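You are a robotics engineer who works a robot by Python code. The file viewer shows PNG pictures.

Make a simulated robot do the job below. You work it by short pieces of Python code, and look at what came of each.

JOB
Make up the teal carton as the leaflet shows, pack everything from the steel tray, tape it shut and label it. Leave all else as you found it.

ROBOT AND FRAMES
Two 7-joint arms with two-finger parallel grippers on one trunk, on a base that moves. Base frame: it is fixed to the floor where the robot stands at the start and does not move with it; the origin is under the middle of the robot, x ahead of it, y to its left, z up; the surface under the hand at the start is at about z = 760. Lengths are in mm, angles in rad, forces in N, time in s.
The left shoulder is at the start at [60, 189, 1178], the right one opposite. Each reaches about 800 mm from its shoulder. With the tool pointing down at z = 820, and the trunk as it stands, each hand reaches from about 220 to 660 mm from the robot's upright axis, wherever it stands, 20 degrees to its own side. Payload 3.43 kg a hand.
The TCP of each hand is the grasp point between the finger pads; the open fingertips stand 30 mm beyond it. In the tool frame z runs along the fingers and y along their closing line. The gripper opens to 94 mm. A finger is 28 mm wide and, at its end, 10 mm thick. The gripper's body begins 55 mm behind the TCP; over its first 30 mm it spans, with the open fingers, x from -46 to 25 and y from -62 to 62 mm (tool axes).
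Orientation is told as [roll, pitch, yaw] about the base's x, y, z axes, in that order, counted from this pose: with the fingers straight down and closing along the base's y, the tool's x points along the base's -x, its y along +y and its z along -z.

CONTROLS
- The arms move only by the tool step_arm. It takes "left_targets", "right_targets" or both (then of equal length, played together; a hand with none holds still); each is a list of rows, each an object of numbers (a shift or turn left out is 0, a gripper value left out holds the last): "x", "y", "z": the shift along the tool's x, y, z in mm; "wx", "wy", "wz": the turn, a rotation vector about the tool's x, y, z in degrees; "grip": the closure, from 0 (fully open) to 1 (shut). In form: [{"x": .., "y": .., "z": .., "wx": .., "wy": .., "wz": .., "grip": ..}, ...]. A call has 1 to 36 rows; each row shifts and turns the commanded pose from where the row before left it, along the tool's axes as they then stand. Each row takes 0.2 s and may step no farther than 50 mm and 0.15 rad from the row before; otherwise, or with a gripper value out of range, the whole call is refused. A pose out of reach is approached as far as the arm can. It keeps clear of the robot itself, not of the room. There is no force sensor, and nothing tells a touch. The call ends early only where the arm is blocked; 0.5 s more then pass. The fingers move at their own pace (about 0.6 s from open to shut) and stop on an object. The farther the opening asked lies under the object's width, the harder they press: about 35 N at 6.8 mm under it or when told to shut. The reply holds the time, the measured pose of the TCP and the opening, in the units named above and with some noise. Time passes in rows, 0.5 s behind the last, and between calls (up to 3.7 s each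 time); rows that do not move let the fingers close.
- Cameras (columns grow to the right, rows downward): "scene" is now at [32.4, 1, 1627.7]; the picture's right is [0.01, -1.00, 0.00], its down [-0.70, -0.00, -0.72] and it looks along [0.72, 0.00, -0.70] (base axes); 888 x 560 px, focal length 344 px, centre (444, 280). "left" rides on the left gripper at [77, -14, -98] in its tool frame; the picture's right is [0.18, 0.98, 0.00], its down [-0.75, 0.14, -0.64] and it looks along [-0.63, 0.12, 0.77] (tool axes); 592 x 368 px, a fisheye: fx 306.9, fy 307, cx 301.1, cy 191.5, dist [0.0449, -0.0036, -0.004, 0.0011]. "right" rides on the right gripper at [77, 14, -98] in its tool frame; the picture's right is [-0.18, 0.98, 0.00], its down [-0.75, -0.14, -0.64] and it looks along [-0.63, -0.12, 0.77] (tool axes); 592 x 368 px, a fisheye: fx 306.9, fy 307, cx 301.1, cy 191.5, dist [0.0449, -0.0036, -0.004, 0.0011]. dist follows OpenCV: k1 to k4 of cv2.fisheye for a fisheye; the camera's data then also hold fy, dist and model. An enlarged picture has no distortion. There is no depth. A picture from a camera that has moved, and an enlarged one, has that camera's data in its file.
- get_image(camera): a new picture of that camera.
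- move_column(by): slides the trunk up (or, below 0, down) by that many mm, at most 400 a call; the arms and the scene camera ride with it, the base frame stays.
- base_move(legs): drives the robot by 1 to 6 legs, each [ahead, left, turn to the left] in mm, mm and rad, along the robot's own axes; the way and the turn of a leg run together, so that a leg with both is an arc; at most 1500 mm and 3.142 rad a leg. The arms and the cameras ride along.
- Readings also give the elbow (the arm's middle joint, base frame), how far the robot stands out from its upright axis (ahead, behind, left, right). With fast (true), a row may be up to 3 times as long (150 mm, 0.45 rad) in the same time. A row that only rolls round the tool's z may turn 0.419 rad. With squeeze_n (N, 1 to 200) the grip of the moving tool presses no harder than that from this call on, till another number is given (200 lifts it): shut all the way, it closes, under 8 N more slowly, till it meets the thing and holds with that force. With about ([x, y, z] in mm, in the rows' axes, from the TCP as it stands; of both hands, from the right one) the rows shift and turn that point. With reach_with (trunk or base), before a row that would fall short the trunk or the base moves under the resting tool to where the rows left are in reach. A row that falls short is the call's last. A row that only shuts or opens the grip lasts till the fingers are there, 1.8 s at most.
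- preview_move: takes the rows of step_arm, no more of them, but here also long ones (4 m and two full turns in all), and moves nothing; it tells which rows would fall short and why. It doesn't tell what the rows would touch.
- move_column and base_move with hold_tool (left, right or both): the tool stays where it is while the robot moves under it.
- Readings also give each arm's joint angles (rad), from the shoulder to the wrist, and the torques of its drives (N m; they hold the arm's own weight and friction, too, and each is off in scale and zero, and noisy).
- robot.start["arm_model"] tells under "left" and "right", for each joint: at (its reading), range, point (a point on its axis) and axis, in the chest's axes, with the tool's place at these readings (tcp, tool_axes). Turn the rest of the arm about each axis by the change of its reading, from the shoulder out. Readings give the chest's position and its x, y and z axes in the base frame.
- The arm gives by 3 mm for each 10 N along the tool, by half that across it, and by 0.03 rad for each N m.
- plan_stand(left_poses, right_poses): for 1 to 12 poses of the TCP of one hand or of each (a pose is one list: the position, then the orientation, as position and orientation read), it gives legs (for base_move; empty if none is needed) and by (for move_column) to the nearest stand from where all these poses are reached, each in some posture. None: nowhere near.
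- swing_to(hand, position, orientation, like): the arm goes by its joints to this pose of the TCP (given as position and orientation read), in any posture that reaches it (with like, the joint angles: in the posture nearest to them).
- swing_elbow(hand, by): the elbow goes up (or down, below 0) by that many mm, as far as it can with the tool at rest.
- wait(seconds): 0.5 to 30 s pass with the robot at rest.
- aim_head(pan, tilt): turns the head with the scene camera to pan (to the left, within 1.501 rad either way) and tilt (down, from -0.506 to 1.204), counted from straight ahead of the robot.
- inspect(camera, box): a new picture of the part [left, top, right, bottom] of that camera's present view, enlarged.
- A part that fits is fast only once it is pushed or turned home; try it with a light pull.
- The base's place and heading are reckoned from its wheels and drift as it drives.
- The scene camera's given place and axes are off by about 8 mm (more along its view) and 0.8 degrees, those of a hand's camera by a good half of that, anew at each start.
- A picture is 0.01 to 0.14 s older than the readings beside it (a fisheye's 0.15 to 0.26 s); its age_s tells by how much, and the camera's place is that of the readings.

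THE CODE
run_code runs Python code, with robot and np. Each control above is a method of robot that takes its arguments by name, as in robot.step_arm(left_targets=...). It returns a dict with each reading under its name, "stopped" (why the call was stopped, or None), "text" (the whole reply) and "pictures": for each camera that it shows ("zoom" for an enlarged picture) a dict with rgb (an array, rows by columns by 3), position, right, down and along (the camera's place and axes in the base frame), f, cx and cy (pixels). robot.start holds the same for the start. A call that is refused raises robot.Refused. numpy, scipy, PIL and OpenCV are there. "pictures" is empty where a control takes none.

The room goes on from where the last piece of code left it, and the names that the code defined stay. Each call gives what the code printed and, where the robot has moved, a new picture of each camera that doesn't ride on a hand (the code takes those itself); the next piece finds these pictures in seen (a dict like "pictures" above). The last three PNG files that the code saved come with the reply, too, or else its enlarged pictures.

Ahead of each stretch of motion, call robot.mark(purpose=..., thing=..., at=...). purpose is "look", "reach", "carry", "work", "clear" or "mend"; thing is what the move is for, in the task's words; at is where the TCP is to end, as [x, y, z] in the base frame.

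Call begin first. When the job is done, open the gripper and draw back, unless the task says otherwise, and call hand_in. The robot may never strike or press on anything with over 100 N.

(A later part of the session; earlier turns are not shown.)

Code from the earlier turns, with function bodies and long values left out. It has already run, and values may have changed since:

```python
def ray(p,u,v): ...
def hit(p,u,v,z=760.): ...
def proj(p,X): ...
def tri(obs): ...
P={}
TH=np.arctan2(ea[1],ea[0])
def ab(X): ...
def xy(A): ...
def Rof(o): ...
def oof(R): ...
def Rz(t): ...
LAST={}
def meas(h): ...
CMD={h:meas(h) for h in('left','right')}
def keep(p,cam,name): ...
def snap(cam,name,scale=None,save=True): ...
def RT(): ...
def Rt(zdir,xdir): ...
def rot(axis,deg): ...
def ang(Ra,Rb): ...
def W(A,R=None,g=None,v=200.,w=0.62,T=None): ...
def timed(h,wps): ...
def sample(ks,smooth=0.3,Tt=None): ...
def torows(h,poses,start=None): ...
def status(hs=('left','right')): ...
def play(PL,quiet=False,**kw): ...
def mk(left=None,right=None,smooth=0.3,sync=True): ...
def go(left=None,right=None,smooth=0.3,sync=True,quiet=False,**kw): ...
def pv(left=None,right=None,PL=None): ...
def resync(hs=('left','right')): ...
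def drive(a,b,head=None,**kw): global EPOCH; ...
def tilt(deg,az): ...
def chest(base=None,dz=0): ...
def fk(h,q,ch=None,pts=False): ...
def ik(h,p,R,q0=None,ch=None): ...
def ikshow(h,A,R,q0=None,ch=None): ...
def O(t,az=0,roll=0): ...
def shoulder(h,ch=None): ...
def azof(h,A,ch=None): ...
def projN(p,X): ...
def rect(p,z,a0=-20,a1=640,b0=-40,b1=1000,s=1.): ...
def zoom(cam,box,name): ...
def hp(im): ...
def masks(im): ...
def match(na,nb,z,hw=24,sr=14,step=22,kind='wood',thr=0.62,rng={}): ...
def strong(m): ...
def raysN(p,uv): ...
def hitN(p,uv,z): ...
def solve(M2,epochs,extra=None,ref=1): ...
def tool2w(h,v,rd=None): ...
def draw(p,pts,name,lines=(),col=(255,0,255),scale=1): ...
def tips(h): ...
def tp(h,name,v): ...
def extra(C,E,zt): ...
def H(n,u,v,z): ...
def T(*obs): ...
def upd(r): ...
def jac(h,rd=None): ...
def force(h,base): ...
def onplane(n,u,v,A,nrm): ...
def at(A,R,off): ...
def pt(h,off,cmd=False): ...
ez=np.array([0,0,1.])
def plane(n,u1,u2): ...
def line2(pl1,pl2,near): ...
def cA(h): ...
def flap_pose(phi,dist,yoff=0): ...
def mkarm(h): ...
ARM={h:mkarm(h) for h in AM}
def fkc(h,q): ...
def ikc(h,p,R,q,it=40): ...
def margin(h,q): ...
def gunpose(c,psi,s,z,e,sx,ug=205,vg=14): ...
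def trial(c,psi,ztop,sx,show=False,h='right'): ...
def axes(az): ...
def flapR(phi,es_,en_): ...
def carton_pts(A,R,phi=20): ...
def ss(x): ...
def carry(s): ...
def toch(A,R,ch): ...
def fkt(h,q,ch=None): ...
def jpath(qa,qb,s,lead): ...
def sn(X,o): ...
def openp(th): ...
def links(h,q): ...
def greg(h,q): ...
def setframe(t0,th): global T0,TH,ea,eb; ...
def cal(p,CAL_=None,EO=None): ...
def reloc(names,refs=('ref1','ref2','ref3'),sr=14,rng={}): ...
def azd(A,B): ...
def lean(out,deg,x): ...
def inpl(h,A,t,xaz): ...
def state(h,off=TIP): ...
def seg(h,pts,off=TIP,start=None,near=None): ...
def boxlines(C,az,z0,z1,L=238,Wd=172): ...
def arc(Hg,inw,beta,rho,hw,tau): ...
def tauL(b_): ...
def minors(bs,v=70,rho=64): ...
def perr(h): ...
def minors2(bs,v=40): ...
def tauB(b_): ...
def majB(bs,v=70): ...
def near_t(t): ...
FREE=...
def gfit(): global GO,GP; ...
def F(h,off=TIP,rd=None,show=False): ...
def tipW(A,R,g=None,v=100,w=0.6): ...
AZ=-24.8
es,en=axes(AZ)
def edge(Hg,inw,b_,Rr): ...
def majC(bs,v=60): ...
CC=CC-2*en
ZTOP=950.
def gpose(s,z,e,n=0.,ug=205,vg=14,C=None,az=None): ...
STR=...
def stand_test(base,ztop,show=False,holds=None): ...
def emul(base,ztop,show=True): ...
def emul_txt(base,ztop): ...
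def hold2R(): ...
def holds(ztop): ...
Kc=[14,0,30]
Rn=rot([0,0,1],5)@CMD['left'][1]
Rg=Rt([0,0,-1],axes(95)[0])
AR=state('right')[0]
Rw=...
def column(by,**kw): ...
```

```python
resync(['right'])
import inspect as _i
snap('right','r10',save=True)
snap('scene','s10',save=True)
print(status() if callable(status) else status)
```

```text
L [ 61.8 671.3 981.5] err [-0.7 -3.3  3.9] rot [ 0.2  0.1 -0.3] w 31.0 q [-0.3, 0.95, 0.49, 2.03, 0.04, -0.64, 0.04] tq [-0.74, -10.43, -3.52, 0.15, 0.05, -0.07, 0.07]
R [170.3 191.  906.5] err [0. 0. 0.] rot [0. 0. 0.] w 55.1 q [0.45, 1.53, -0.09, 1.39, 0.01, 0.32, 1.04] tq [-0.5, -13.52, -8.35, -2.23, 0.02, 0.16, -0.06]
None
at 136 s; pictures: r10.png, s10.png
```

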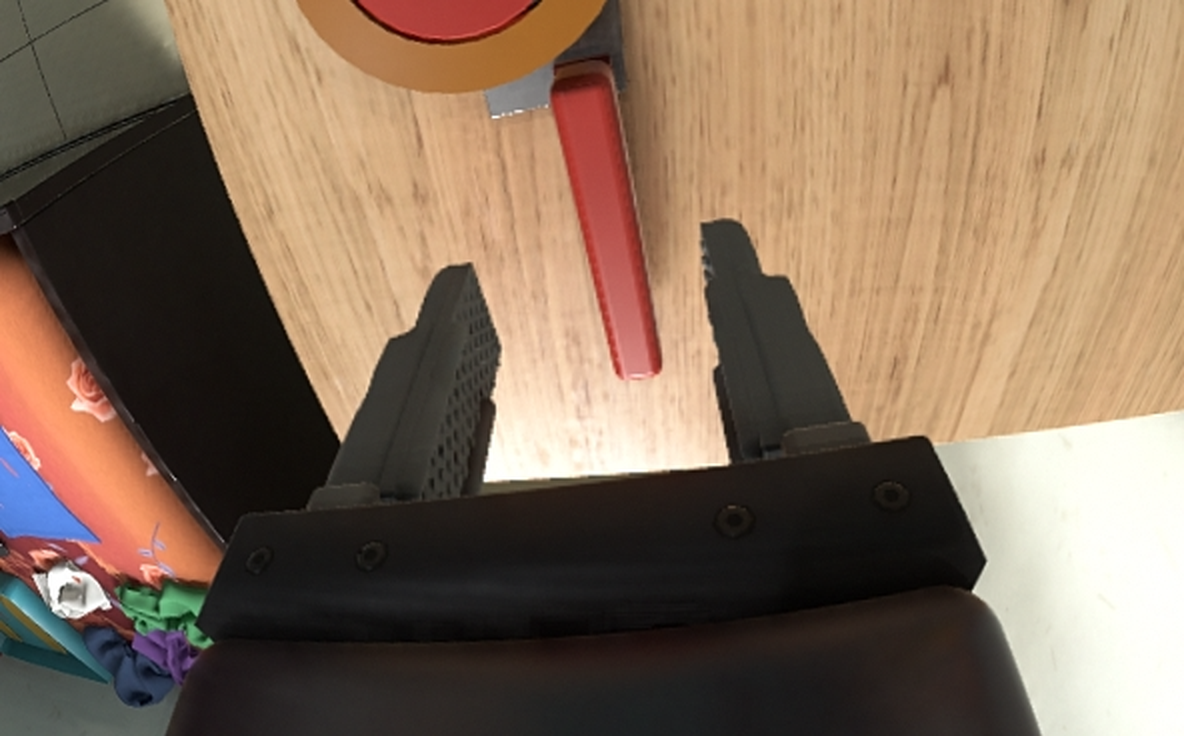

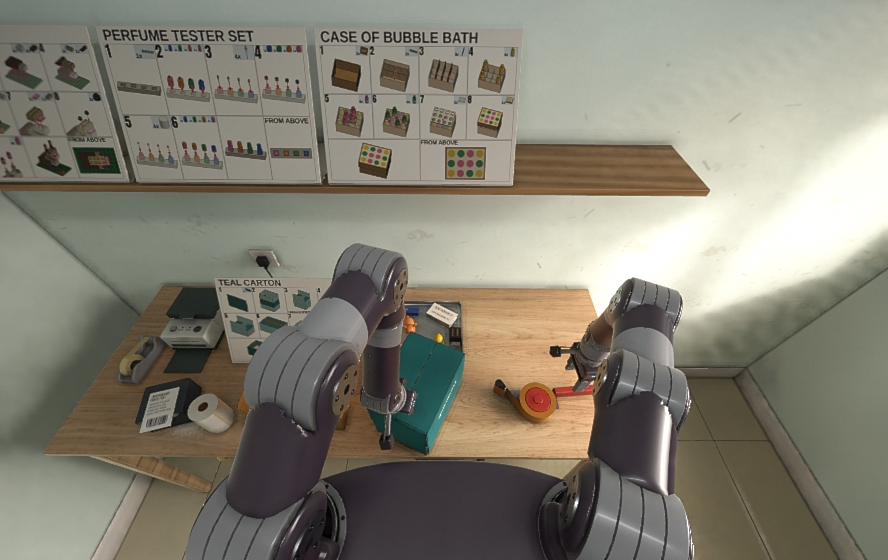

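```python
zoom('scene',[480,350,640,450],'z10')
```

```text
at 136 s; pictures: z10.png
```

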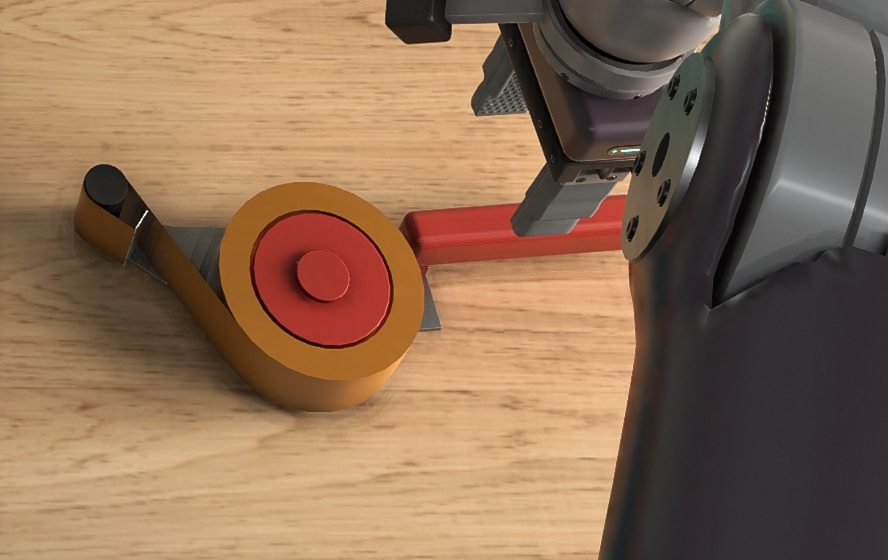

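```python
for uv in [(552,90),(612,68),(617,374),(661,371)]:
    print(uv,[H('r10',uv[0]/2,uv[1]/2,z) for z in(803,)])
for uv in [(441,329),(428,280)]: print('plate',H('z10',*uv,765))
print('plate',H('r10',492/2,117/2,765),H('r10',626/2,88/2,765))
for uv in [(412,216),(600,200),(415,243),(500,240)]: print('hand',H('z10',*uv,804))
print(LAST['chest position'],LAST['trunk travel left (down, up)'])
Rg=CMD['right'][1]; print(Rg)
```

```text
(552, 90) [array([161.5, 225.1, 803. ])]
(612, 68) [array([182.1, 230.3, 803. ])]
(617, 374) [array([171.1, 102. , 803. ])]
(661, 371) [array([190.3, 101.7, 803. ])]
plate [128.8 210.9 765. ]
plate [156.2 212.1 765. ]
plate [131.4 209.3 765. ] [186.1 214.5 765. ]
hand [176.2 226.6 804. ]
hand [185.9 120.4 804. ]
hand [160.9 228.2 804. ]
hand [162.8 181.4 804. ]
[-33.2, 89.7, 1366.4] [-938.0, 52.0]
[[-0.3  0.9 -0. ]
 [ 0.9  0.3  0. ]
 [ 0.   0.  -1. ]]
at 136 s; pictures: none, as the robot has not moved
```

```python
Rg=Rt(-ez,axes(94.3)[0])
print(ang(Rg,CMD['right'][1]))
pv(right=[W([173,195,850],Rg,v=120),W([173,195,796],Rg,v=100)])
```

```text
0.006114972518279715
rows 7 every row is in reach
at 136 s; pictures: scene
```

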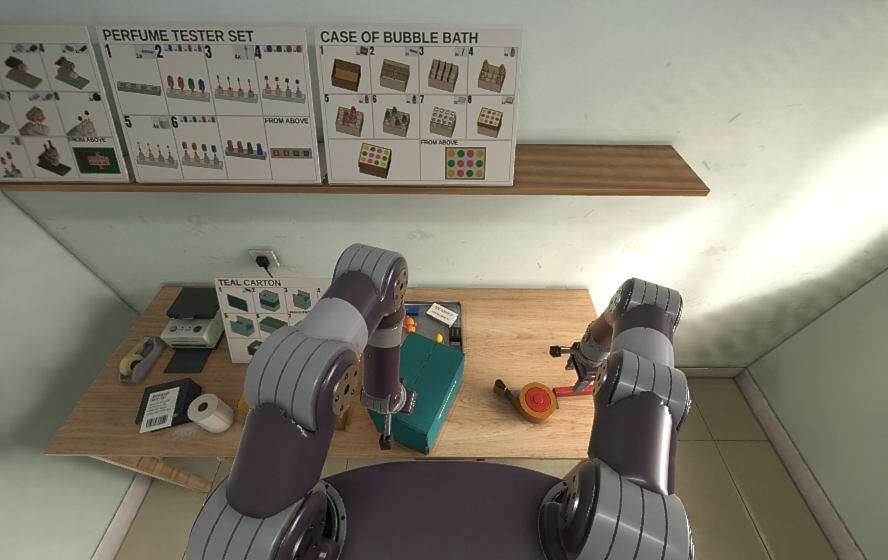

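```python
robot.mark(purpose='reach',thing='tape gun',at=[float(v) for v in xy([173,195,797])])
go(right=[W([173,195,850],Rg,v=130),W([173,195,797],Rg,v=90)])
status(); print(LAST['chest position'])
snap('right','r11',save=False);snap('right','r11')
zoom('scene',[480,350,640,450],'z11')
```

```text
R [174.2 193.  796.3] err [ 1.2 -2.  -0.7] rot [0.3 0.  0.2] w 55.1 q [0.44, 1.96, -0.14, 0.89, 0.01, 0.44, 1.05] tq [0.06, -12.39, -8.04, -3.19, 0.04, -0.03, -0.07]
L [ 63.7 672.6 983.4] err [ 1.2 -1.9  5.8] rot [ 0.3 -0.1 -0.4] w 31.1 q [-0.31, 0.94, 0.5, 2.04, 0.04, -0.65, 0.04] tq [-1.0, -10.21, -3.19, 1.4, 0.03, 0.24, 0.13]
R [174.2 193.  796.3] err [ 1.2 -2.  -0.7] rot [0.3 0.  0.2] w 55.1 q [0.44, 1.96, -0.14, 0.89, 0.01, 0.44, 1.05] tq [0.06, -12.39, -8.04, -3.19, 0.04, -0.03, -0.07]
[-32.9, 89.1, 1366.1]
at 138 s; pictures: scene, r11.png, z11.png
```

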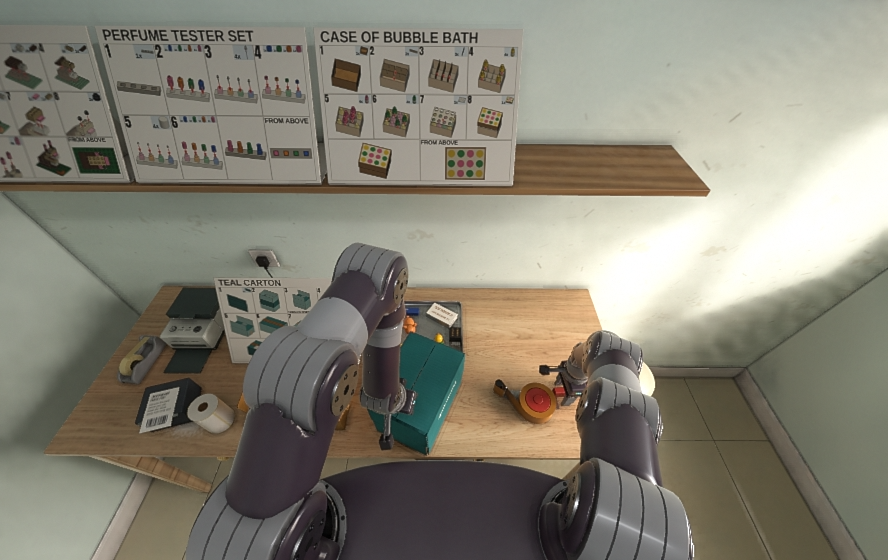

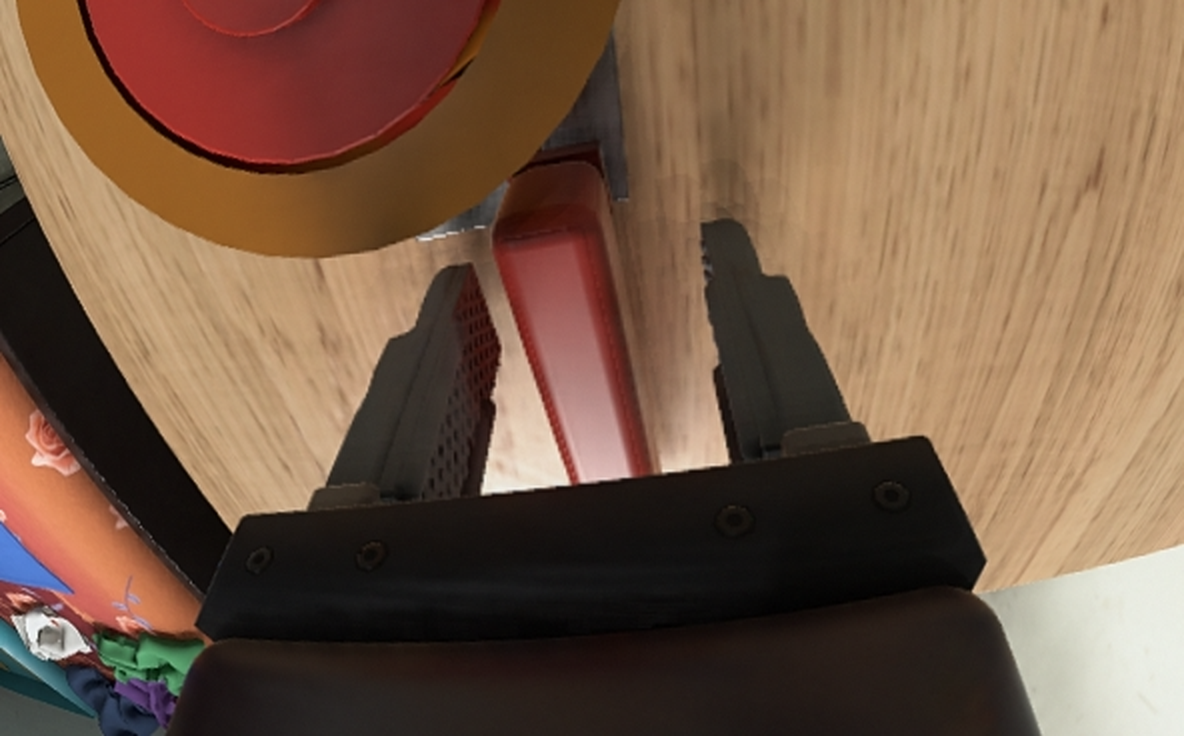

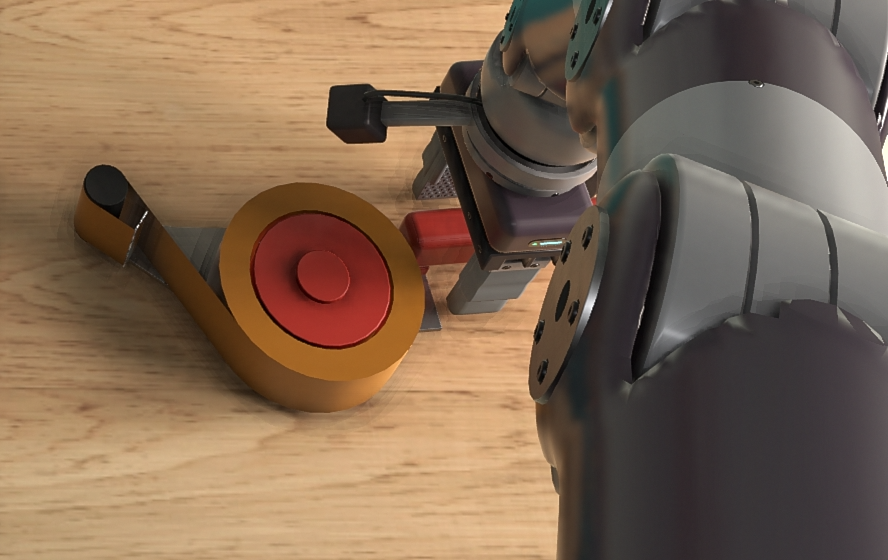

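```python
for z in (803,806,809):
    Q=[H('r11',u/2,v/2,z) for u,v in [(495,245),(606,228),(579,483),(653,472)]]
    Q0=[H('r10',u/2,v/2,z) for u,v in [(552,100),(615,95),(617,374),(661,371)]]
    print(z,np.array(Q).round(1).tolist(),np.array(Q0).round(1).tolist())
print(T(('r10',492/2,117/2),('r11',419/2,240/2)), T(('r10',627/2,88/2),('r11',628/2,199/2)))
p,R=meas('right'); 
tips=[p+R@np.array([14,s*27.5,30]) for s in(1,-1)]
print([projN(cal(P['r11']),t)*2 for t in tips])
```

```text
803 [[161.6, 227.2, 803.0], [181.8, 228.2, 803.0], [168.1, 162.3, 803.0], [186.3, 164.4, 803.0]] [[161.0, 221.6, 803.0], [182.1, 220.9, 803.0], [171.1, 102.0, 803.0], [190.3, 101.7, 803.0]]
806 [[162.3, 228.6, 806.0], [181.9, 229.6, 806.0], [168.7, 165.7, 806.0], [186.3, 167.8, 806.0]] [[161.3, 222.3, 806.0], [182.1, 221.6, 806.0], [171.4, 104.4, 806.0], [190.3, 104.2, 806.0]]
809 [[163.1, 230.0, 809.0], [182.1, 231.0, 809.0], [169.3, 169.1, 809.0], [186.4, 171.1, 809.0]] [[161.7, 223.0, 809.0], [182.2, 222.3, 809.0], [171.6, 106.8, 809.0], [190.2, 106.6, 809.0]]
(array([127.9, 206.7, 751.9]), [0.8, 0.8]) (array([186. , 211.2, 750. ]), [0.5, 0.5])
[array([692.3, 227.6]), array([474.5, 264.6])]
at 138 s; pictures: none, as the robot has not moved
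```

```python
robot.mark(purpose='reach',thing='tape gun',at=[float(v) for v in xy([173,195,797])])
go(right=[W(None,None,g=1.0,T=0.6)],smooth=0.2,squeeze_n=200)
GUN0=meas('right'); GUN0t=(ab(GUN0[0]),GUN0[1].copy()); print(GUN0t)
snap('right','r12',save=False)
zoom('scene',[480,350,640,450],'z12')
robot.mark(purpose='carry',thing='tape gun',at=[float(v) for v in xy([173,195,880])])
go(right=[W([173,195,880],Rg,v=110)])
snap('right','r13',save=False);snap('right','r13')
zoom('scene',[480,330,640,430],'z13')
```

```text
R [173.6 192.8 796.4] err [ 0.6 -2.2 -0.6] rot [-0.2  0.2  0.1] w 26.2 q [0.43, 1.95, -0.14, 0.89, -0.01, 0.43, 1.07] tq [-0.66, -12.15, -8.16, -3.02, 0.06, 0.14, -0.02]
(array([173.6, 192.8, 796.4]), array([[-0.3,  0.9, -0. ],
       [ 0.9,  0.3, -0. ],
       [-0. , -0. , -1. ]]))
R [173.9 194.6 879.4] err [ 0.9 -0.4 -0.6] rot [-0.6 -0.1  0.2] w 26.2 q [0.43, 1.59, -0.05, 1.28, -0.03, 0.31, 1.09] tq [-0.06, -14.14, -9.07, -2.86, 0.1, 0.45, -0.04]
at 142 s; pictures: scene, z12.png, r13.png, z13.png
```

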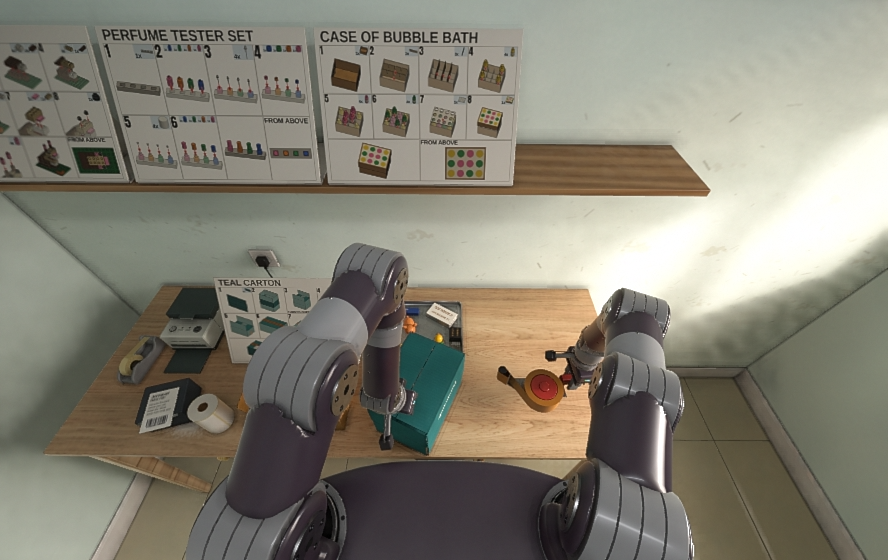

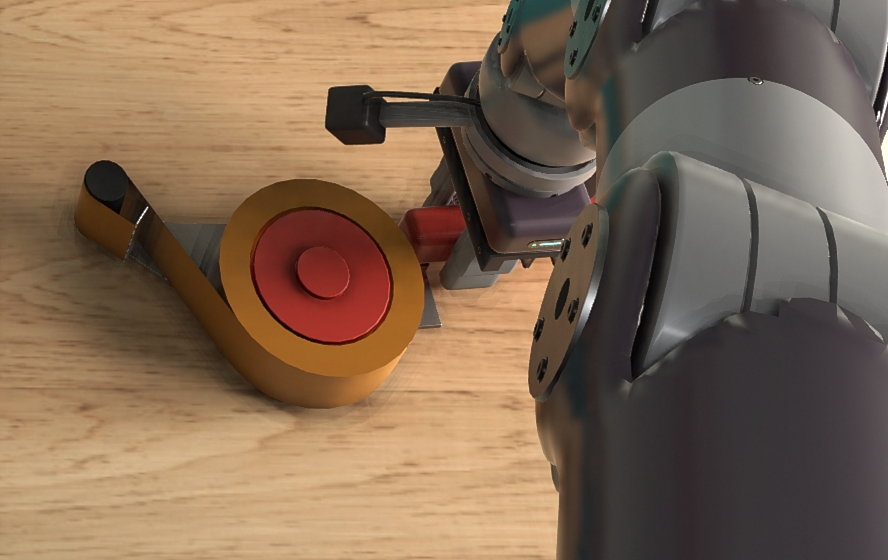

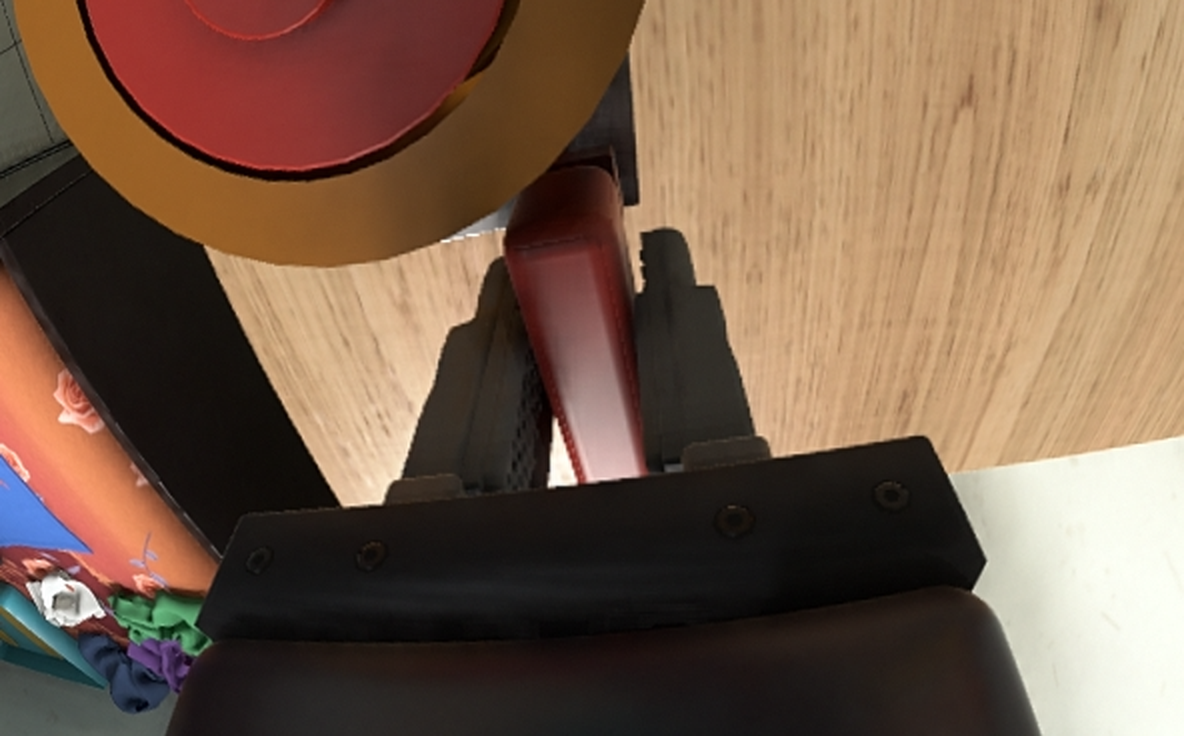

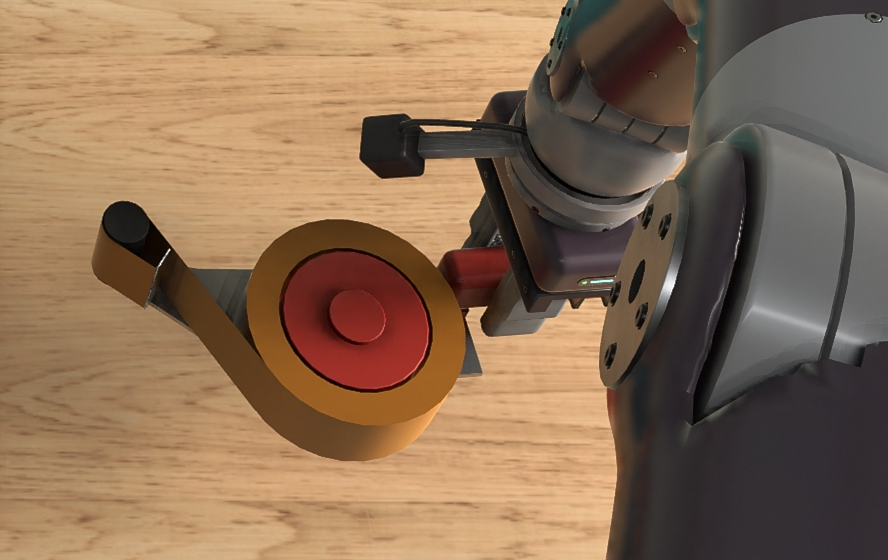

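```python
POSE={'z12':GUN0,'z13':meas('right')}
def totool(n):
    p=cal(P[n]); t,R=POSE[n]; q=dict(p); q.update(position=R.T@(p['position']-t),right=R.T@p['right'],down=R.T@p['down'],along=R.T@p['along']); return q
def TT(*obs):
    X,e=tri([(totool(n),u,v) for n,u,v in obs]); return X.round(1),e
print('roller top',TT(('z12',106,181),('z13',126,224)))
print('hub',TT(('z12',323.5,271),('z13',357.5,316)))
print('plate corner',TT(('z12',441,326),('z13',482,374)))
for n,uv,z in [('z12',(106,181),818),('z12',(138,220),818),('z12',(149,207),818),('z12',(323.5,271),825),('z12',(124,260),768)]:
    X=hit(cal(P[n]),*uv,z); t,R=POSE[n]; print(uv,ab(X),R.T@(X-t))
print(STR)
```

```text
roller top (array([202.9,  24.3, -37. ]), [0.9, 0.9])
hub (array([103.4, -38.8, -51.5]), [0.4, 0.4])
plate corner (array([ 41.8, -61.5, -25. ]), [0.2, 0.2])
(106, 181) [189.4 395.4 818. ] [200.7  31.2 -22.3]
(138, 220) [167.3 380.4 818. ] [187.5   8.  -22.2]
(149, 207) [174.7 373.5 818. ] [180.1  14.8 -22.2]
(323.5, 271) [136.7 286.9 825. ] [ 96.6 -29.7 -28.8]
(124, 260) [165.8 381.4 768. ] [188.7   6.7  27.8]
[(145, -55, 108), (135, 0, 108), (123, 12, 92), (60, 12, 85), (0, 12, 70), (-60, 12, 55), (-123, 12, 44), (-135, 0, 42), (-135, -55, 42), (-135, -55, 65)]
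at 142 s; pictures: none, as the robot has not moved
```

```python
UG,VG,WG=200.7,31.2,3.4
def gpose(s,z,e,n=0.,C=None,az=None):
    C=CC if C is None else C; s_,n_=axes(AZ if az is None else az); er=np.radians(e); d=-s_
    u=np.cos(er)*d+np.sin(er)*ez; v=-np.sin(er)*d+np.cos(er)*ez
    return np.r_[C[:2],0]+s*s_+(n-WG)*n_+z*ez+UG*u+VG*v,Rt(n_,-u)
print(CC,AZ,ZTOP)
STR=[(145,-52,100),(135,0,100),(123,12,88),(60,12,82),(0,12,66),(-60,12,52),(-123,12,42),(-135,0,40),(-135,-55,40),(-135,-55,65)]
for base in [(-399,514,1366,np.radians(22)),(-399,514,1345,np.radians(22)),(-399,514,1330,np.radians(22)),(-380,520,1366,np.radians(22)),(-380,520,1340,np.radians(22))]:
    m,ml,wx,out=stand_test(base,ZTOP,holds=holds); print(base,round(m,2),np.round(ml,2),wx,out[0][0].round(2).tolist(),out[-2][0].round(2).tolist())
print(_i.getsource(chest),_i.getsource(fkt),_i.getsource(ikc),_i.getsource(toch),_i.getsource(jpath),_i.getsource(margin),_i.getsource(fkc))
```

```text
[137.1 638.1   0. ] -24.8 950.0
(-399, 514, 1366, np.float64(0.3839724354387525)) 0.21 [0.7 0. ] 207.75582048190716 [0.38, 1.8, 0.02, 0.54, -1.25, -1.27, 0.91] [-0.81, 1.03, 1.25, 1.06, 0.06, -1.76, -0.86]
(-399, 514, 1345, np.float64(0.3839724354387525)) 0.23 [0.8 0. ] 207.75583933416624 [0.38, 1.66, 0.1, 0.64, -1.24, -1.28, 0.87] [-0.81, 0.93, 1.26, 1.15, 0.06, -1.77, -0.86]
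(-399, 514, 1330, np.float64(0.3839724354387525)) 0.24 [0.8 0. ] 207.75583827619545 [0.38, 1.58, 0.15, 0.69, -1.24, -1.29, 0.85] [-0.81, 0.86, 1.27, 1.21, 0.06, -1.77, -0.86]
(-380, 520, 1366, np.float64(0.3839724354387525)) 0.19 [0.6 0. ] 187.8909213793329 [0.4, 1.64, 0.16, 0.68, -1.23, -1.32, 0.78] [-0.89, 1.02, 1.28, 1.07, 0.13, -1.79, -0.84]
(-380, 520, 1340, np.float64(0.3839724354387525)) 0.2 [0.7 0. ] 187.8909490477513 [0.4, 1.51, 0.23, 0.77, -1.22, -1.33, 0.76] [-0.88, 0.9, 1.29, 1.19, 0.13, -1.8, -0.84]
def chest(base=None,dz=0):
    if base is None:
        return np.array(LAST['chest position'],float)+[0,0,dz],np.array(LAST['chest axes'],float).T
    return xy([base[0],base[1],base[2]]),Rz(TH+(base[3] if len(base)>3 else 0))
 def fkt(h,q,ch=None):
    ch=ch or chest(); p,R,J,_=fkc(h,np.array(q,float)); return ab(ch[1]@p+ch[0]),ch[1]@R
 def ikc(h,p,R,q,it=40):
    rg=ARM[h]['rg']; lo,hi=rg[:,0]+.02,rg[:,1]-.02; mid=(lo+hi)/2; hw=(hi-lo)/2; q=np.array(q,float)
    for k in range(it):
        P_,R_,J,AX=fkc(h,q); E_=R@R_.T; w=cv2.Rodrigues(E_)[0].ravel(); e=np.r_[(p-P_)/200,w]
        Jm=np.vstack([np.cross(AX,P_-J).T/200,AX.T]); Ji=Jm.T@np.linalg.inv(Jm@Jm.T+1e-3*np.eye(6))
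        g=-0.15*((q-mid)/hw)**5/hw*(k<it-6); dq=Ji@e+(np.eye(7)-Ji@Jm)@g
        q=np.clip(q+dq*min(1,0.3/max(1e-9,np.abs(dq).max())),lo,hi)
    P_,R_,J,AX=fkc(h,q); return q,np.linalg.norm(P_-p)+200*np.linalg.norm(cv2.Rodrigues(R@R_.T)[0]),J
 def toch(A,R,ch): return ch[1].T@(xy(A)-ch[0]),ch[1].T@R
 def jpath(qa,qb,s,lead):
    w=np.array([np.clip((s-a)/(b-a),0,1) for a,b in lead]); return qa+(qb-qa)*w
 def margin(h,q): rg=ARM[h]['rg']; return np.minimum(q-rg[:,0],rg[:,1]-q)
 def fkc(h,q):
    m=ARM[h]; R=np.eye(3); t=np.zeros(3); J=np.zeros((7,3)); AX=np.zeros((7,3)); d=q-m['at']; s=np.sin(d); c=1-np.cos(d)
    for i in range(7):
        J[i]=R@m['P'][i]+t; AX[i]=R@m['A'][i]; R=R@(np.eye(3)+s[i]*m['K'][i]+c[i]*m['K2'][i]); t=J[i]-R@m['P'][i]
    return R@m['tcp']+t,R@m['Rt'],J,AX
at 142 s; pictures: none, as the robot has not moved
```

```python
for base in [(-390,517,1366,np.radians(22)),(-399,514,1340,np.radians(22))]:
    print(base); emul(base,ZTOP,show=True)
print(ARM['left']['rg'].round(2).tolist())
```

```text
(-390, 517, 1366, np.float64(0.3839724354387525))
[0.39, 1.72, 0.09, 0.62, -1.24, -1.3, 0.84] 0.0 wrist [ 526.4 -381.4 -275.7] elbow [ 338.4 -304.3  -93.9]
[0.38, 1.42, 0.24, 0.86, -1.21, -1.32, 0.75] 0.0 wrist [ 519.5 -374.1 -223.7] elbow [ 347.6 -305.3  -23.6]
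[0.33, 1.15, 0.43, 1.12, -1.13, -1.37, 0.36] 0.0 wrist [ 483.  -335.2 -202.3] elbow [ 344.8 -287.9   27.9]
[0.23, 0.95, 0.63, 1.35, -0.99, -1.46, 0.03] 0.0 wrist [ 425.3 -273.8 -200.9] elbow [ 338.1 -253.9   56.7]
[0.0, 0.79, 0.88, 1.53, -0.75, -1.61, -0.45] 0.0 wrist [ 345.9 -189.2 -207.9] elbow [ 325.1 -189.3   64. ]
[-0.34, 0.73, 1.1, 1.52, -0.42, -1.76, -0.75] 0.0 wrist [ 273.4 -112.  -226.5] elbow [ 293.7 -104.7   45.3]
[-0.76, 0.74, 1.23, 1.41, 0.01, -1.81, -0.84] 0.0 wrist [ 210.2  -44.7 -246.4] elbow [231.8 -23.8  24.6]
[-0.84, 0.79, 1.27, 1.31, 0.09, -1.79, -0.85] 0.0 wrist [ 198.3  -32.  -263. ] elbow [215.4 -12.3   8.4]
[-0.84, 1.02, 1.26, 1.07, 0.09, -1.78, -0.85] 0.0 wrist [ 198.3  -32.  -318. ] elbow [212.7 -15.3 -46.2]
[-0.48, 0.83, 1.28, 1.22, -0.28, -1.75, -0.49] 0.0 wrist [ 251.1  -88.3 -275.8] elbow [266.3 -80.2  -3.7]
L [-0.42, 0.85, 0.9, 0.97, 0.73, 0.18, -1.1] 0.0 wrist [ 435.3   19.9 -188.2] elbow [304.1  78.4  43.6]
L [-0.15, 1.18, 0.58, 0.77, 0.83, 0.66, -2.97] 0.0 wrist [ 532.6  114.8 -203.4] elbow [350.6 143.   -2.3]
rows 19 every row is in reach
(-399, 514, 1340, np.float64(0.3839724354387525))
[0.38, 1.63, 0.12, 0.65, -1.24, -1.29, 0.86] 0.0 wrist [ 535.8 -382.  -249.7] elbow [ 343.9 -304.6  -72.2]
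[0.38, 1.36, 0.25, 0.88, -1.21, -1.3, 0.79] 0.0 wrist [ 529.  -374.7 -197.7] elbow [ 348.8 -303.9   -5.7]
[0.33, 1.09, 0.44, 1.13, -1.13, -1.35, 0.4] 0.0 wrist [ 492.4 -335.8 -176.3] elbow [ 343.1 -285.5   46.2]
[0.22, 0.88, 0.63, 1.37, -0.99, -1.42, 0.08] 0.0 wrist [ 434.8 -274.4 -174.9] elbow [ 333.7 -251.7   77.3]
[0.0, 0.7, 0.87, 1.57, -0.76, -1.57, -0.41] 0.0 wrist [ 355.3 -189.8 -181.9] elbow [ 318.7 -189.8   88.3]
[-0.33, 0.63, 1.08, 1.59, -0.43, -1.72, -0.73] 0.0 wrist [ 282.9 -112.6 -200.5] elbow [ 290.7 -109.8   72. ]
[-0.73, 0.64, 1.21, 1.5, -0.03, -1.78, -0.84] 0.0 wrist [ 219.7  -45.3 -220.4] elbow [235.3 -31.   51.4]
[-0.81, 0.68, 1.25, 1.41, 0.06, -1.77, -0.86] 0.0 wrist [ 207.8  -32.6 -237. ] elbow [220.9 -18.4  35. ]
[-0.81, 0.91, 1.26, 1.17, 0.06, -1.77, -0.86] 0.0 wrist [ 207.8  -32.6 -292. ] elbow [221.2 -18.1 -20.1]
[-0.46, 0.73, 1.27, 1.31, -0.3, -1.73, -0.48] 0.0 wrist [ 260.6  -88.9 -249.8] elbow [269.6 -84.3  22.6]
L [-0.41, 0.85, 0.74, 1.12, 0.71, 0.19, -1.09] 0.0 wrist [ 444.8   19.3 -162.2] elbow [311.9  77.3  68.8]
L [-0.15, 1.18, 0.42, 0.92, 0.83, 0.67, -2.97] 0.0 wrist [ 542.1  114.3 -177.4] elbow [358.9 142.3  22.6]
rows 19 every row is in reach
[[-2.25, 2.25], [-0.31, 2.71], [-0.45, 1.66], [0.03, 2.57], [-2.86, 2.86], [-2.01, 0.96], [-3.0, 3.0]]
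at 142 s; pictures: scene
```

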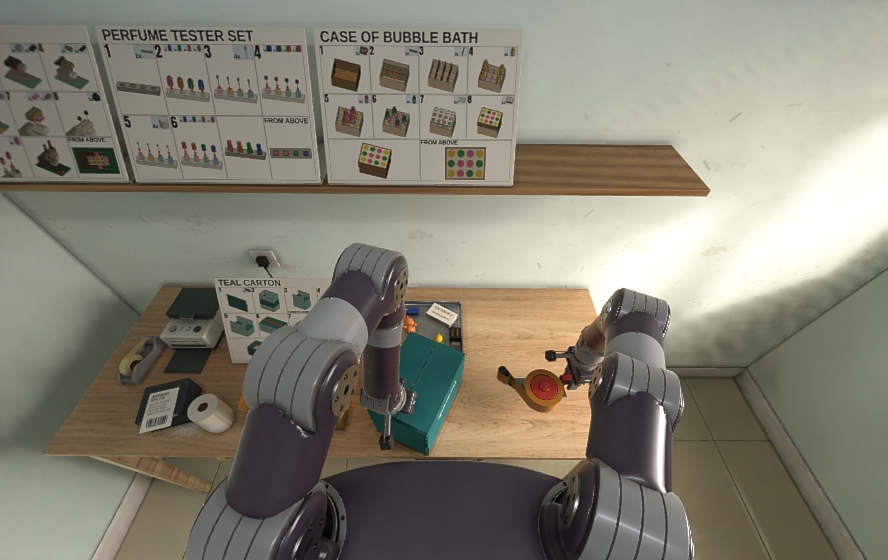

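```python
BASE1=(-390,517,1366,np.radians(22))
GPTS={'roller':[UG,VG,WG],'roll':[96.6,-29.7,WG],'hend':[-92,0,WG],'cam':[85,14,-98]}
q0=np.array(LAST['right_joint angles'])
qpre,er,_=ikc('right',*toch(*gpose(165,ZTOP+30,100),chest(BASE1)),np.array([0.38,1.42,0.24,0.86,-1.21,-1.32,0.75])); print(qpre.round(2).tolist(),er)
lead=[(0,1),(0,.6),(0,1),(0,1),(.25,1),(0,.9),(0,1)]
path=[jpath(q0,qpre,s,lead) for s in np.linspace(0,1,13)]
for q in path:
    A,R=fkt('right',q); print([round(float(x),2) for x in q],A.round(0),{k:ab(xy(A)+R@np.array(v)).round(0).tolist() for k,v in GPTS.items()})
```

```text
[0.41, 1.44, 0.18, 0.78, -1.26, -1.29, 0.88] 2.1457920056692358e-13
[0.43, 1.59, -0.05, 1.28, -0.03, 0.31, 1.09] [174. 194. 882.] {'roller': [189.0, 396.0, 876.0], 'roll': [136.0, 288.0, 877.0], 'hend': [181.0, 102.0, 879.0], 'cam': [180.0, 281.0, 979.0]}
[0.43, 1.57, -0.03, 1.24, -0.03, 0.16, 1.07] [220. 174. 895.] {'roller': [233.0, 376.0, 876.0], 'roll': [183.0, 267.0, 877.0], 'hend': [229.0, 83.0, 901.0], 'cam': [208.0, 269.0, 985.0]}
[0.43, 1.55, -0.01, 1.2, -0.03, 0.01, 1.05] [265. 156. 916.] {'roller': [279.0, 356.0, 884.0], 'roll': [230.0, 246.0, 884.0], 'hend': [273.0, 66.0, 932.0], 'cam': [236.0, 257.0, 995.0]}
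[0.42, 1.53, 0.01, 1.15, -0.03, -0.13, 1.04] [307. 139. 945.] {'roller': [324.0, 336.0, 898.0], 'roll': [277.0, 225.0, 900.0], 'hend': [314.0, 51.0, 969.0], 'cam': [264.0, 245.0, 1008.0]}
[0.42, 1.51, 0.02, 1.11, -0.17, -0.28, 1.02] [347. 132. 980.] {'roller': [345.0, 322.0, 909.0], 'roll': [314.0, 206.0, 920.0], 'hend': [362.0, 49.0, 1018.0], 'cam': [281.0, 237.0, 1021.0]}
[0.42, 1.49, 0.04, 1.07, -0.3, -0.43, 1.0] [ 383.  135. 1020.] {'roller': [367.0, 313.0, 924.0], 'roll': [351.0, 196.0, 946.0], 'hend': [403.0, 60.0, 1070.0], 'cam': [298.0, 232.0, 1037.0]}
[0.42, 1.46, 0.06, 1.03, -0.44, -0.58, 0.98] [ 413.  147. 1062.] {'roller': [387.0, 310.0, 943.0], 'roll': [384.0, 194.0, 977.0], 'hend': [436.0, 82.0, 1123.0], 'cam': [313.0, 231.0, 1054.0]}
[0.42, 1.44, 0.08, 0.99, -0.58, -0.73, 0.97] [ 435.  168. 1105.] {'roller': [403.0, 312.0, 965.0], 'roll': [413.0, 202.0, 1012.0], 'hend': [457.0, 114.0, 1175.0], 'cam': [326.0, 233.0, 1073.0]}
[0.41, 1.44, 0.1, 0.94, -0.71, -0.88, 0.95] [ 444.  197. 1133.] {'roller': [408.0, 323.0, 978.0], 'roll': [430.0, 220.0, 1036.0], 'hend': [465.0, 153.0, 1211.0], 'cam': [331.0, 239.0, 1083.0]}
[0.41, 1.44, 0.12, 0.9, -0.85, -1.03, 0.93] [ 443.  231. 1156.] {'roller': [406.0, 338.0, 988.0], 'roll': [438.0, 244.0, 1056.0], 'hend': [461.0, 195.0, 1239.0], 'cam': [332.0, 249.0, 1090.0]}
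[0.41, 1.44, 0.14, 0.86, -0.99, -1.17, 0.92] [ 433.  265. 1174.] {'roller': [398.0, 356.0, 996.0], 'roll': [437.0, 272.0, 1073.0], 'hend': [448.0, 237.0, 1261.0], 'cam': [329.0, 259.0, 1096.0]}
[0.41, 1.44, 0.16, 0.82, -1.13, -1.29, 0.9] [ 417.  295. 1183.] {'roller': [382.0, 370.0, 998.0], 'roll': [428.0, 298.0, 1083.0], 'hend': [429.0, 275.0, 1272.0], 'cam': [323.0, 267.0, 1098.0]}
[0.41, 1.44, 0.18, 0.78, -1.26, -1.29, 0.88] [ 407.  312. 1170.] {'roller': [364.0, 362.0, 978.0], 'roll': [418.0, 305.0, 1070.0], 'hend': [421.0, 302.0, 1261.0], 'cam': [316.0, 265.0, 1089.0]}
at 142 s; pictures: none, as the robot has not moved
```

```python
wps=[W(*fkt('right',q),v=220,w=0.6) for q in path[1:]]
PL=mk(right=wps); pv(PL=PL)
robot.mark(purpose='carry',thing='tape gun',at=[float(v) for v in wps[-1]['p']])
play(PL); status(); print(LAST['chest position'])
POSE['z14']=meas('right')
zoom('scene',[480,200,720,350],'z14'); snap('right','r14')
```

```text
rows 24 every row is in reach
R [ 407.1  310.6 1169.6] err [ 0.  -1.  -0.8] rot [ 0.3 -0.  -0. ] w 26.2 q [0.41, 1.52, -0.04, 0.94, -1.25, -1.31, 0.85] tq [-0.6, -17.2, -11.49, -5.04, 1.05, -2.12, -0.1]
L [ 63.8 672.6 983. ] err [ 1.3 -2.   5.4] rot [ 0.2  0.  -0.3] w 31.0 q [-0.31, 0.94, 0.5, 2.04, 0.04, -0.65, 0.04] tq [-0.74, -10.7, -3.35, 1.06, -0.01, 0.05, 0.07]
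R [ 407.1  310.6 1169.6] err [ 0.  -1.  -0.8] rot [ 0.3 -0.  -0. ] w 26.2 q [0.41, 1.52, -0.04, 0.94, -1.25, -1.31, 0.85] tq [-0.6, -17.2, -11.49, -5.04, 1.05, -2.12, -0.1]
[-32.5, 89.1, 1366.3]
at 147 s; pictures: scene, z14.png, r14.png
```

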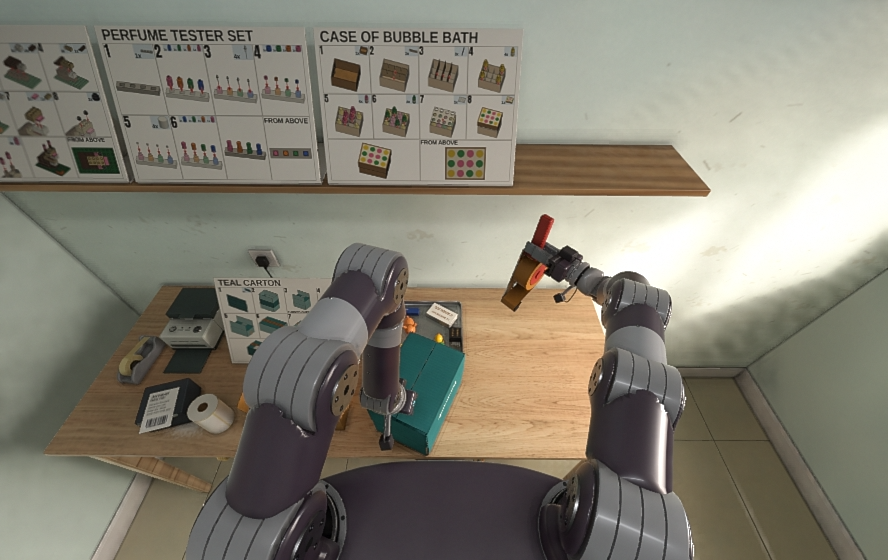

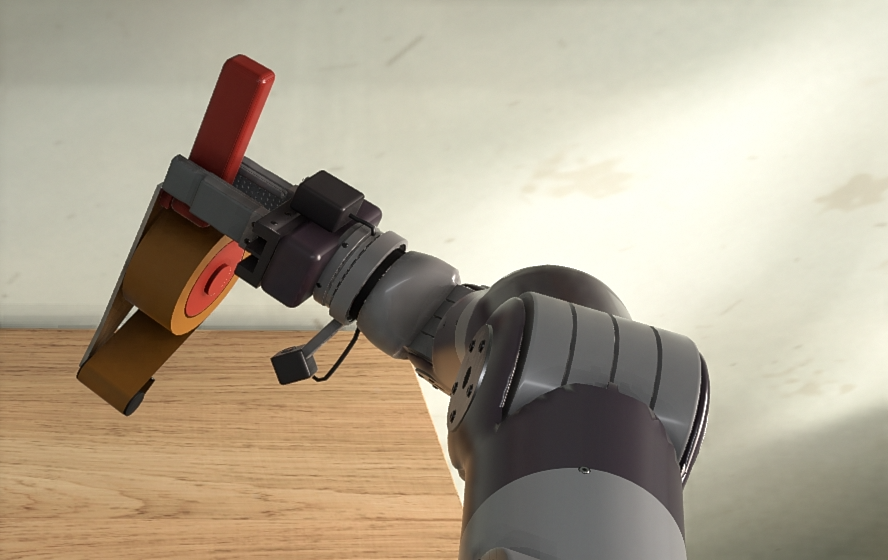

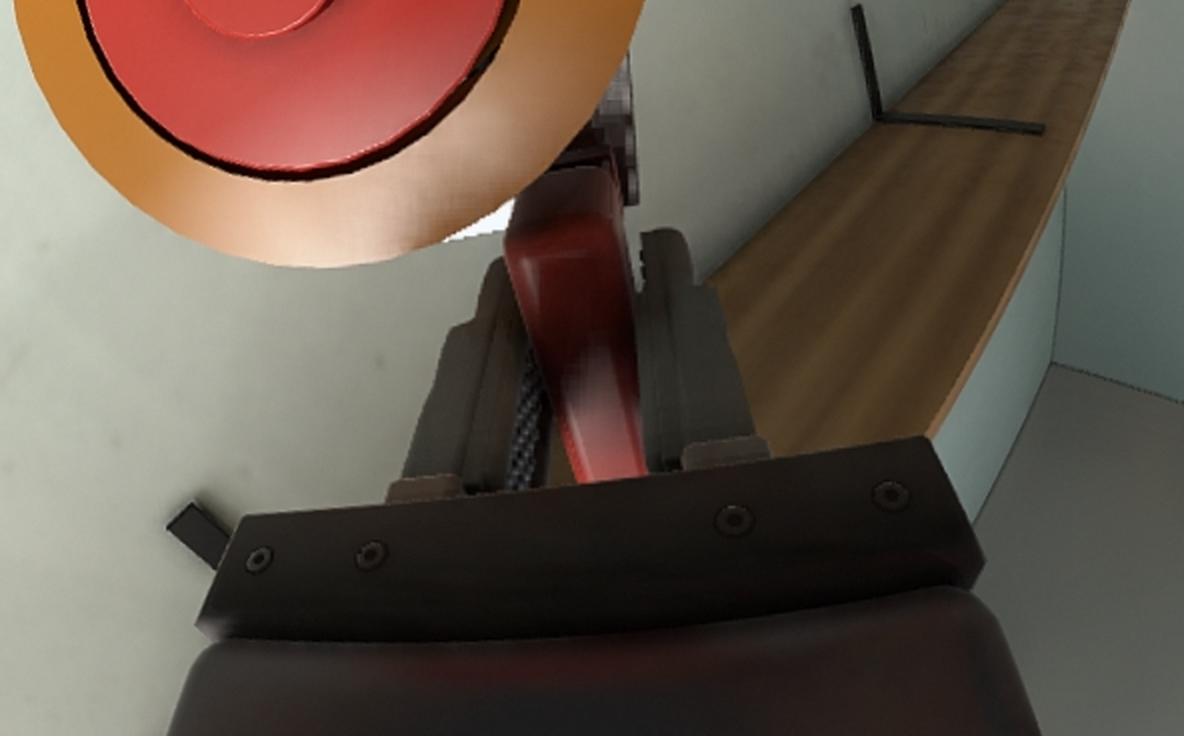

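```python
print('roller top',TT(('z12',106,181),('z13',126,224),('z14',135,403)))
print('hub',TT(('z12',323.5,271),('z13',357.5,316),('z14',218,280)))
th=np.linspace(0,2*np.pi,25)
def gunlines():
    L=[]
    for w in(-22,27.5):
        L.append([[UG+12*np.cos(t),VG+12*np.sin(t),w] for t in th]); L.append([[96.6+53*np.cos(t),-29.7+53*np.sin(t),w] for t in th])
    L.append([[187.5,8,-22],[187.5,8,28]])
    return [np.array(l) for l in L]
draw(totool('z14'),[], 'ov14',lines=gunlines(),scale=1.5)
# emulate the left arm under the base's move
chs=[chest((-288+(BASE1[0]+288)*s,568+(BASE1[1]-568)*s,1366,BASE1[3]*s)) for s in np.linspace(0,1,9)]
A,R=ab(CMD['left'][0]),CMD['left'][1]; q=np.array(LAST['left_joint angles'])
for ch in chs:
    q,er,J=ikc('left',*toch(A,R,ch),q,8); print(q.round(2).tolist(),round(er,1))
```

```text
roller top (array([198.6,  32.7, -18.2]), [1.3, 0.7, 1.0])
hub (array([ 93. , -25.8, -19.3]), [0.7, 0.7, 0.0])
[-0.29, 0.97, 0.49, 2.0, 0.03, -0.63, 0.03] 0.0
[-0.3, 0.98, 0.46, 1.96, 0.01, -0.56, 0.01] 0.0
[-0.31, 0.99, 0.43, 1.91, -0.01, -0.49, -0.0] 0.0
[-0.33, 1.01, 0.39, 1.85, -0.03, -0.42, -0.01] 0.0
[-0.35, 1.03, 0.36, 1.8, -0.06, -0.35, -0.0] 0.0
[-0.37, 1.06, 0.32, 1.73, -0.11, -0.28, 0.01] 0.0
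[-0.39, 1.09, 0.28, 1.67, -0.18, -0.21, 0.06] 0.0
[-0.42, 1.14, 0.22, 1.61, -0.31, -0.15, 0.17] 0.0
[-0.45, 1.24, 0.06, 1.61, -0.58, -0.09, 0.42] 0.0
at 147 s; pictures: ov14.png
```

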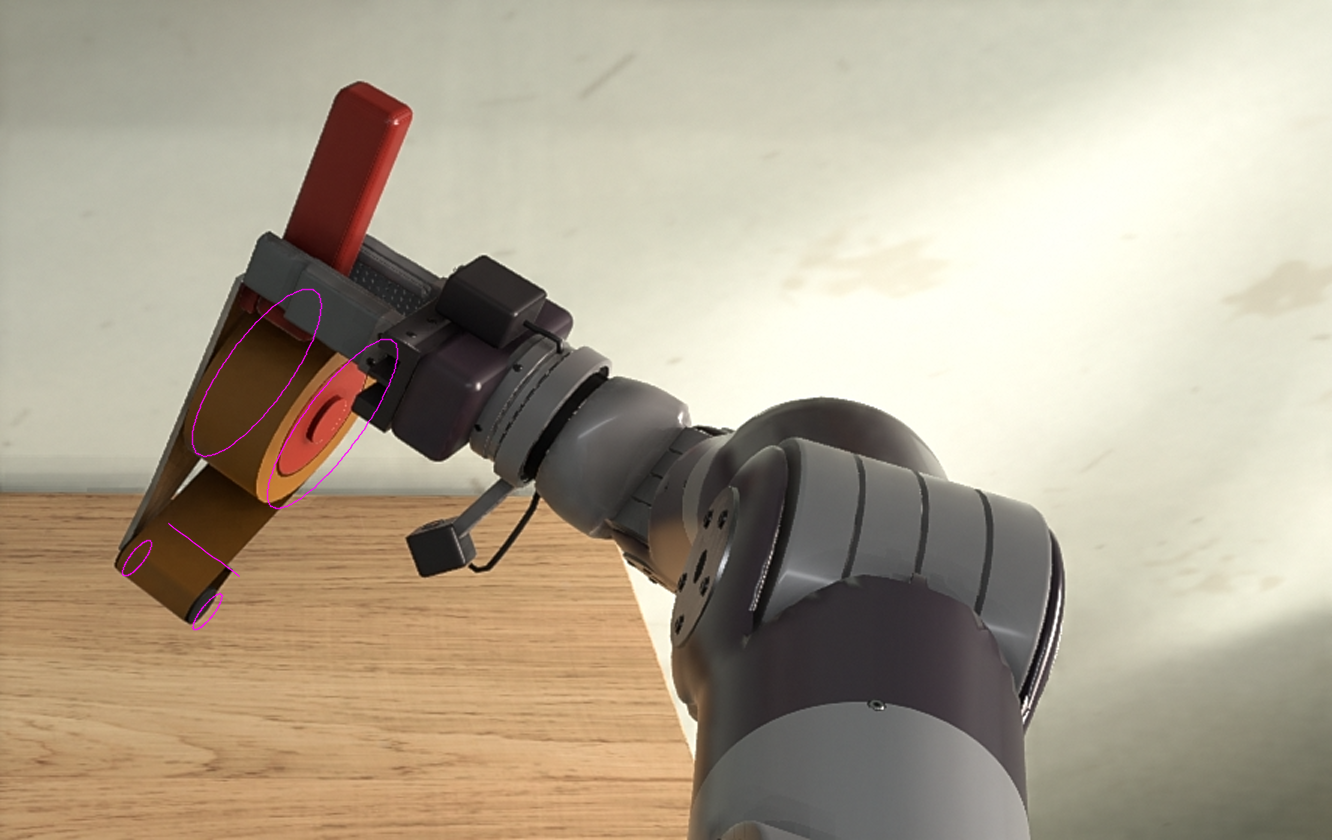

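```python
cL=(CMD['left'][0].copy(),CMD['left'][1].copy())
A,R=gpose(165,ZTOP+30,100)
robot.mark(purpose='carry',thing='tape gun',at=[float(v) for v in xy(A)])
r=drive(BASE1[0],BASE1[1],TH+BASE1[3],hold_tool='left')
print(r['text'][:1500])
mL=CMD['left']; CMD['left']=cL; status(); print(F('left'),LAST['chest position'])
snap('left','l15');snap('left','l15');snap('scene','s15')
```

```text
None base [-392.9  517.2    0. ] [-128.2, 14.2, 0.62] out [732.0, 262.0, 275.0, 459.0]
t: 150.7
left_position: [280.2, 267.6, 983.9]
left_orientation: [0.008, -0.308, -0.005]
left_grip_width: 30.6
left_joint angles: [-0.464, 1.192, 0.103, 1.616, -0.49, -0.089, 0.335]
left_joint torques: [-1.26, -13.73, -6.14, -1.27, -0.01, -0.2, 0.04]
left_elbow: [121.4, 251.7, 1435.8]
right_position: [589.0, 208.1, 1170.4]
right_orientation: [1.551, -1.393, -0.178]
right_grip_width: 26.2
right_joint angles: [0.408, 1.517, -0.04, 0.949, -1.255, -1.304, 0.848]
right_joint torques: [-0.36, -17.01, -11.81, -5.37, 0.94, -2.19, 0.01]
right_elbow: [347.0, -35.5, 1356.3]
trunk travel left (down, up): [-938.0, 52.0]
robot x, y, heading: [-128.2, 14.2, 0.62]
stands out: [732.0, 262.0, 275.0, 459.0]
chest position: [-121.4, 16.8, 1365.6]
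chest axes: [[0.8142, 0.5805, -0.0024], [-0.5805, 0.8142, 0.001], [0.0026, 0.0006, 1.0]]
head pan, tilt: [0.0, 0.85]
L [ 64.2 665.7 983.9] err [ 1.7 -8.9  6.3] rot [ 0.5  0.2 -1.2] w 30.6 q [-0.46, 1.19, 0.1, 1.62, -0.49, -0.09, 0.34] tq [-1.26, -13.73, -6.14, -1.27, -0.01, -0.2, 0.04]
R [ 349.9  534.2 1170.4] err [0. 0. 0.] rot [0. 0. 0.] w 26.2 q [0.41, 1.52, -0.04, 0.95, -1.25, -1.3, 0.85] tq [-0.36, -17.01, -11.81, -5.37, 0.94, -2.19, 0.01]
[1.7 1.4 2.3] [-121.4, 16.8, 1365.6]
at 151 s; pictures: scene, l15.png, s15.png
```

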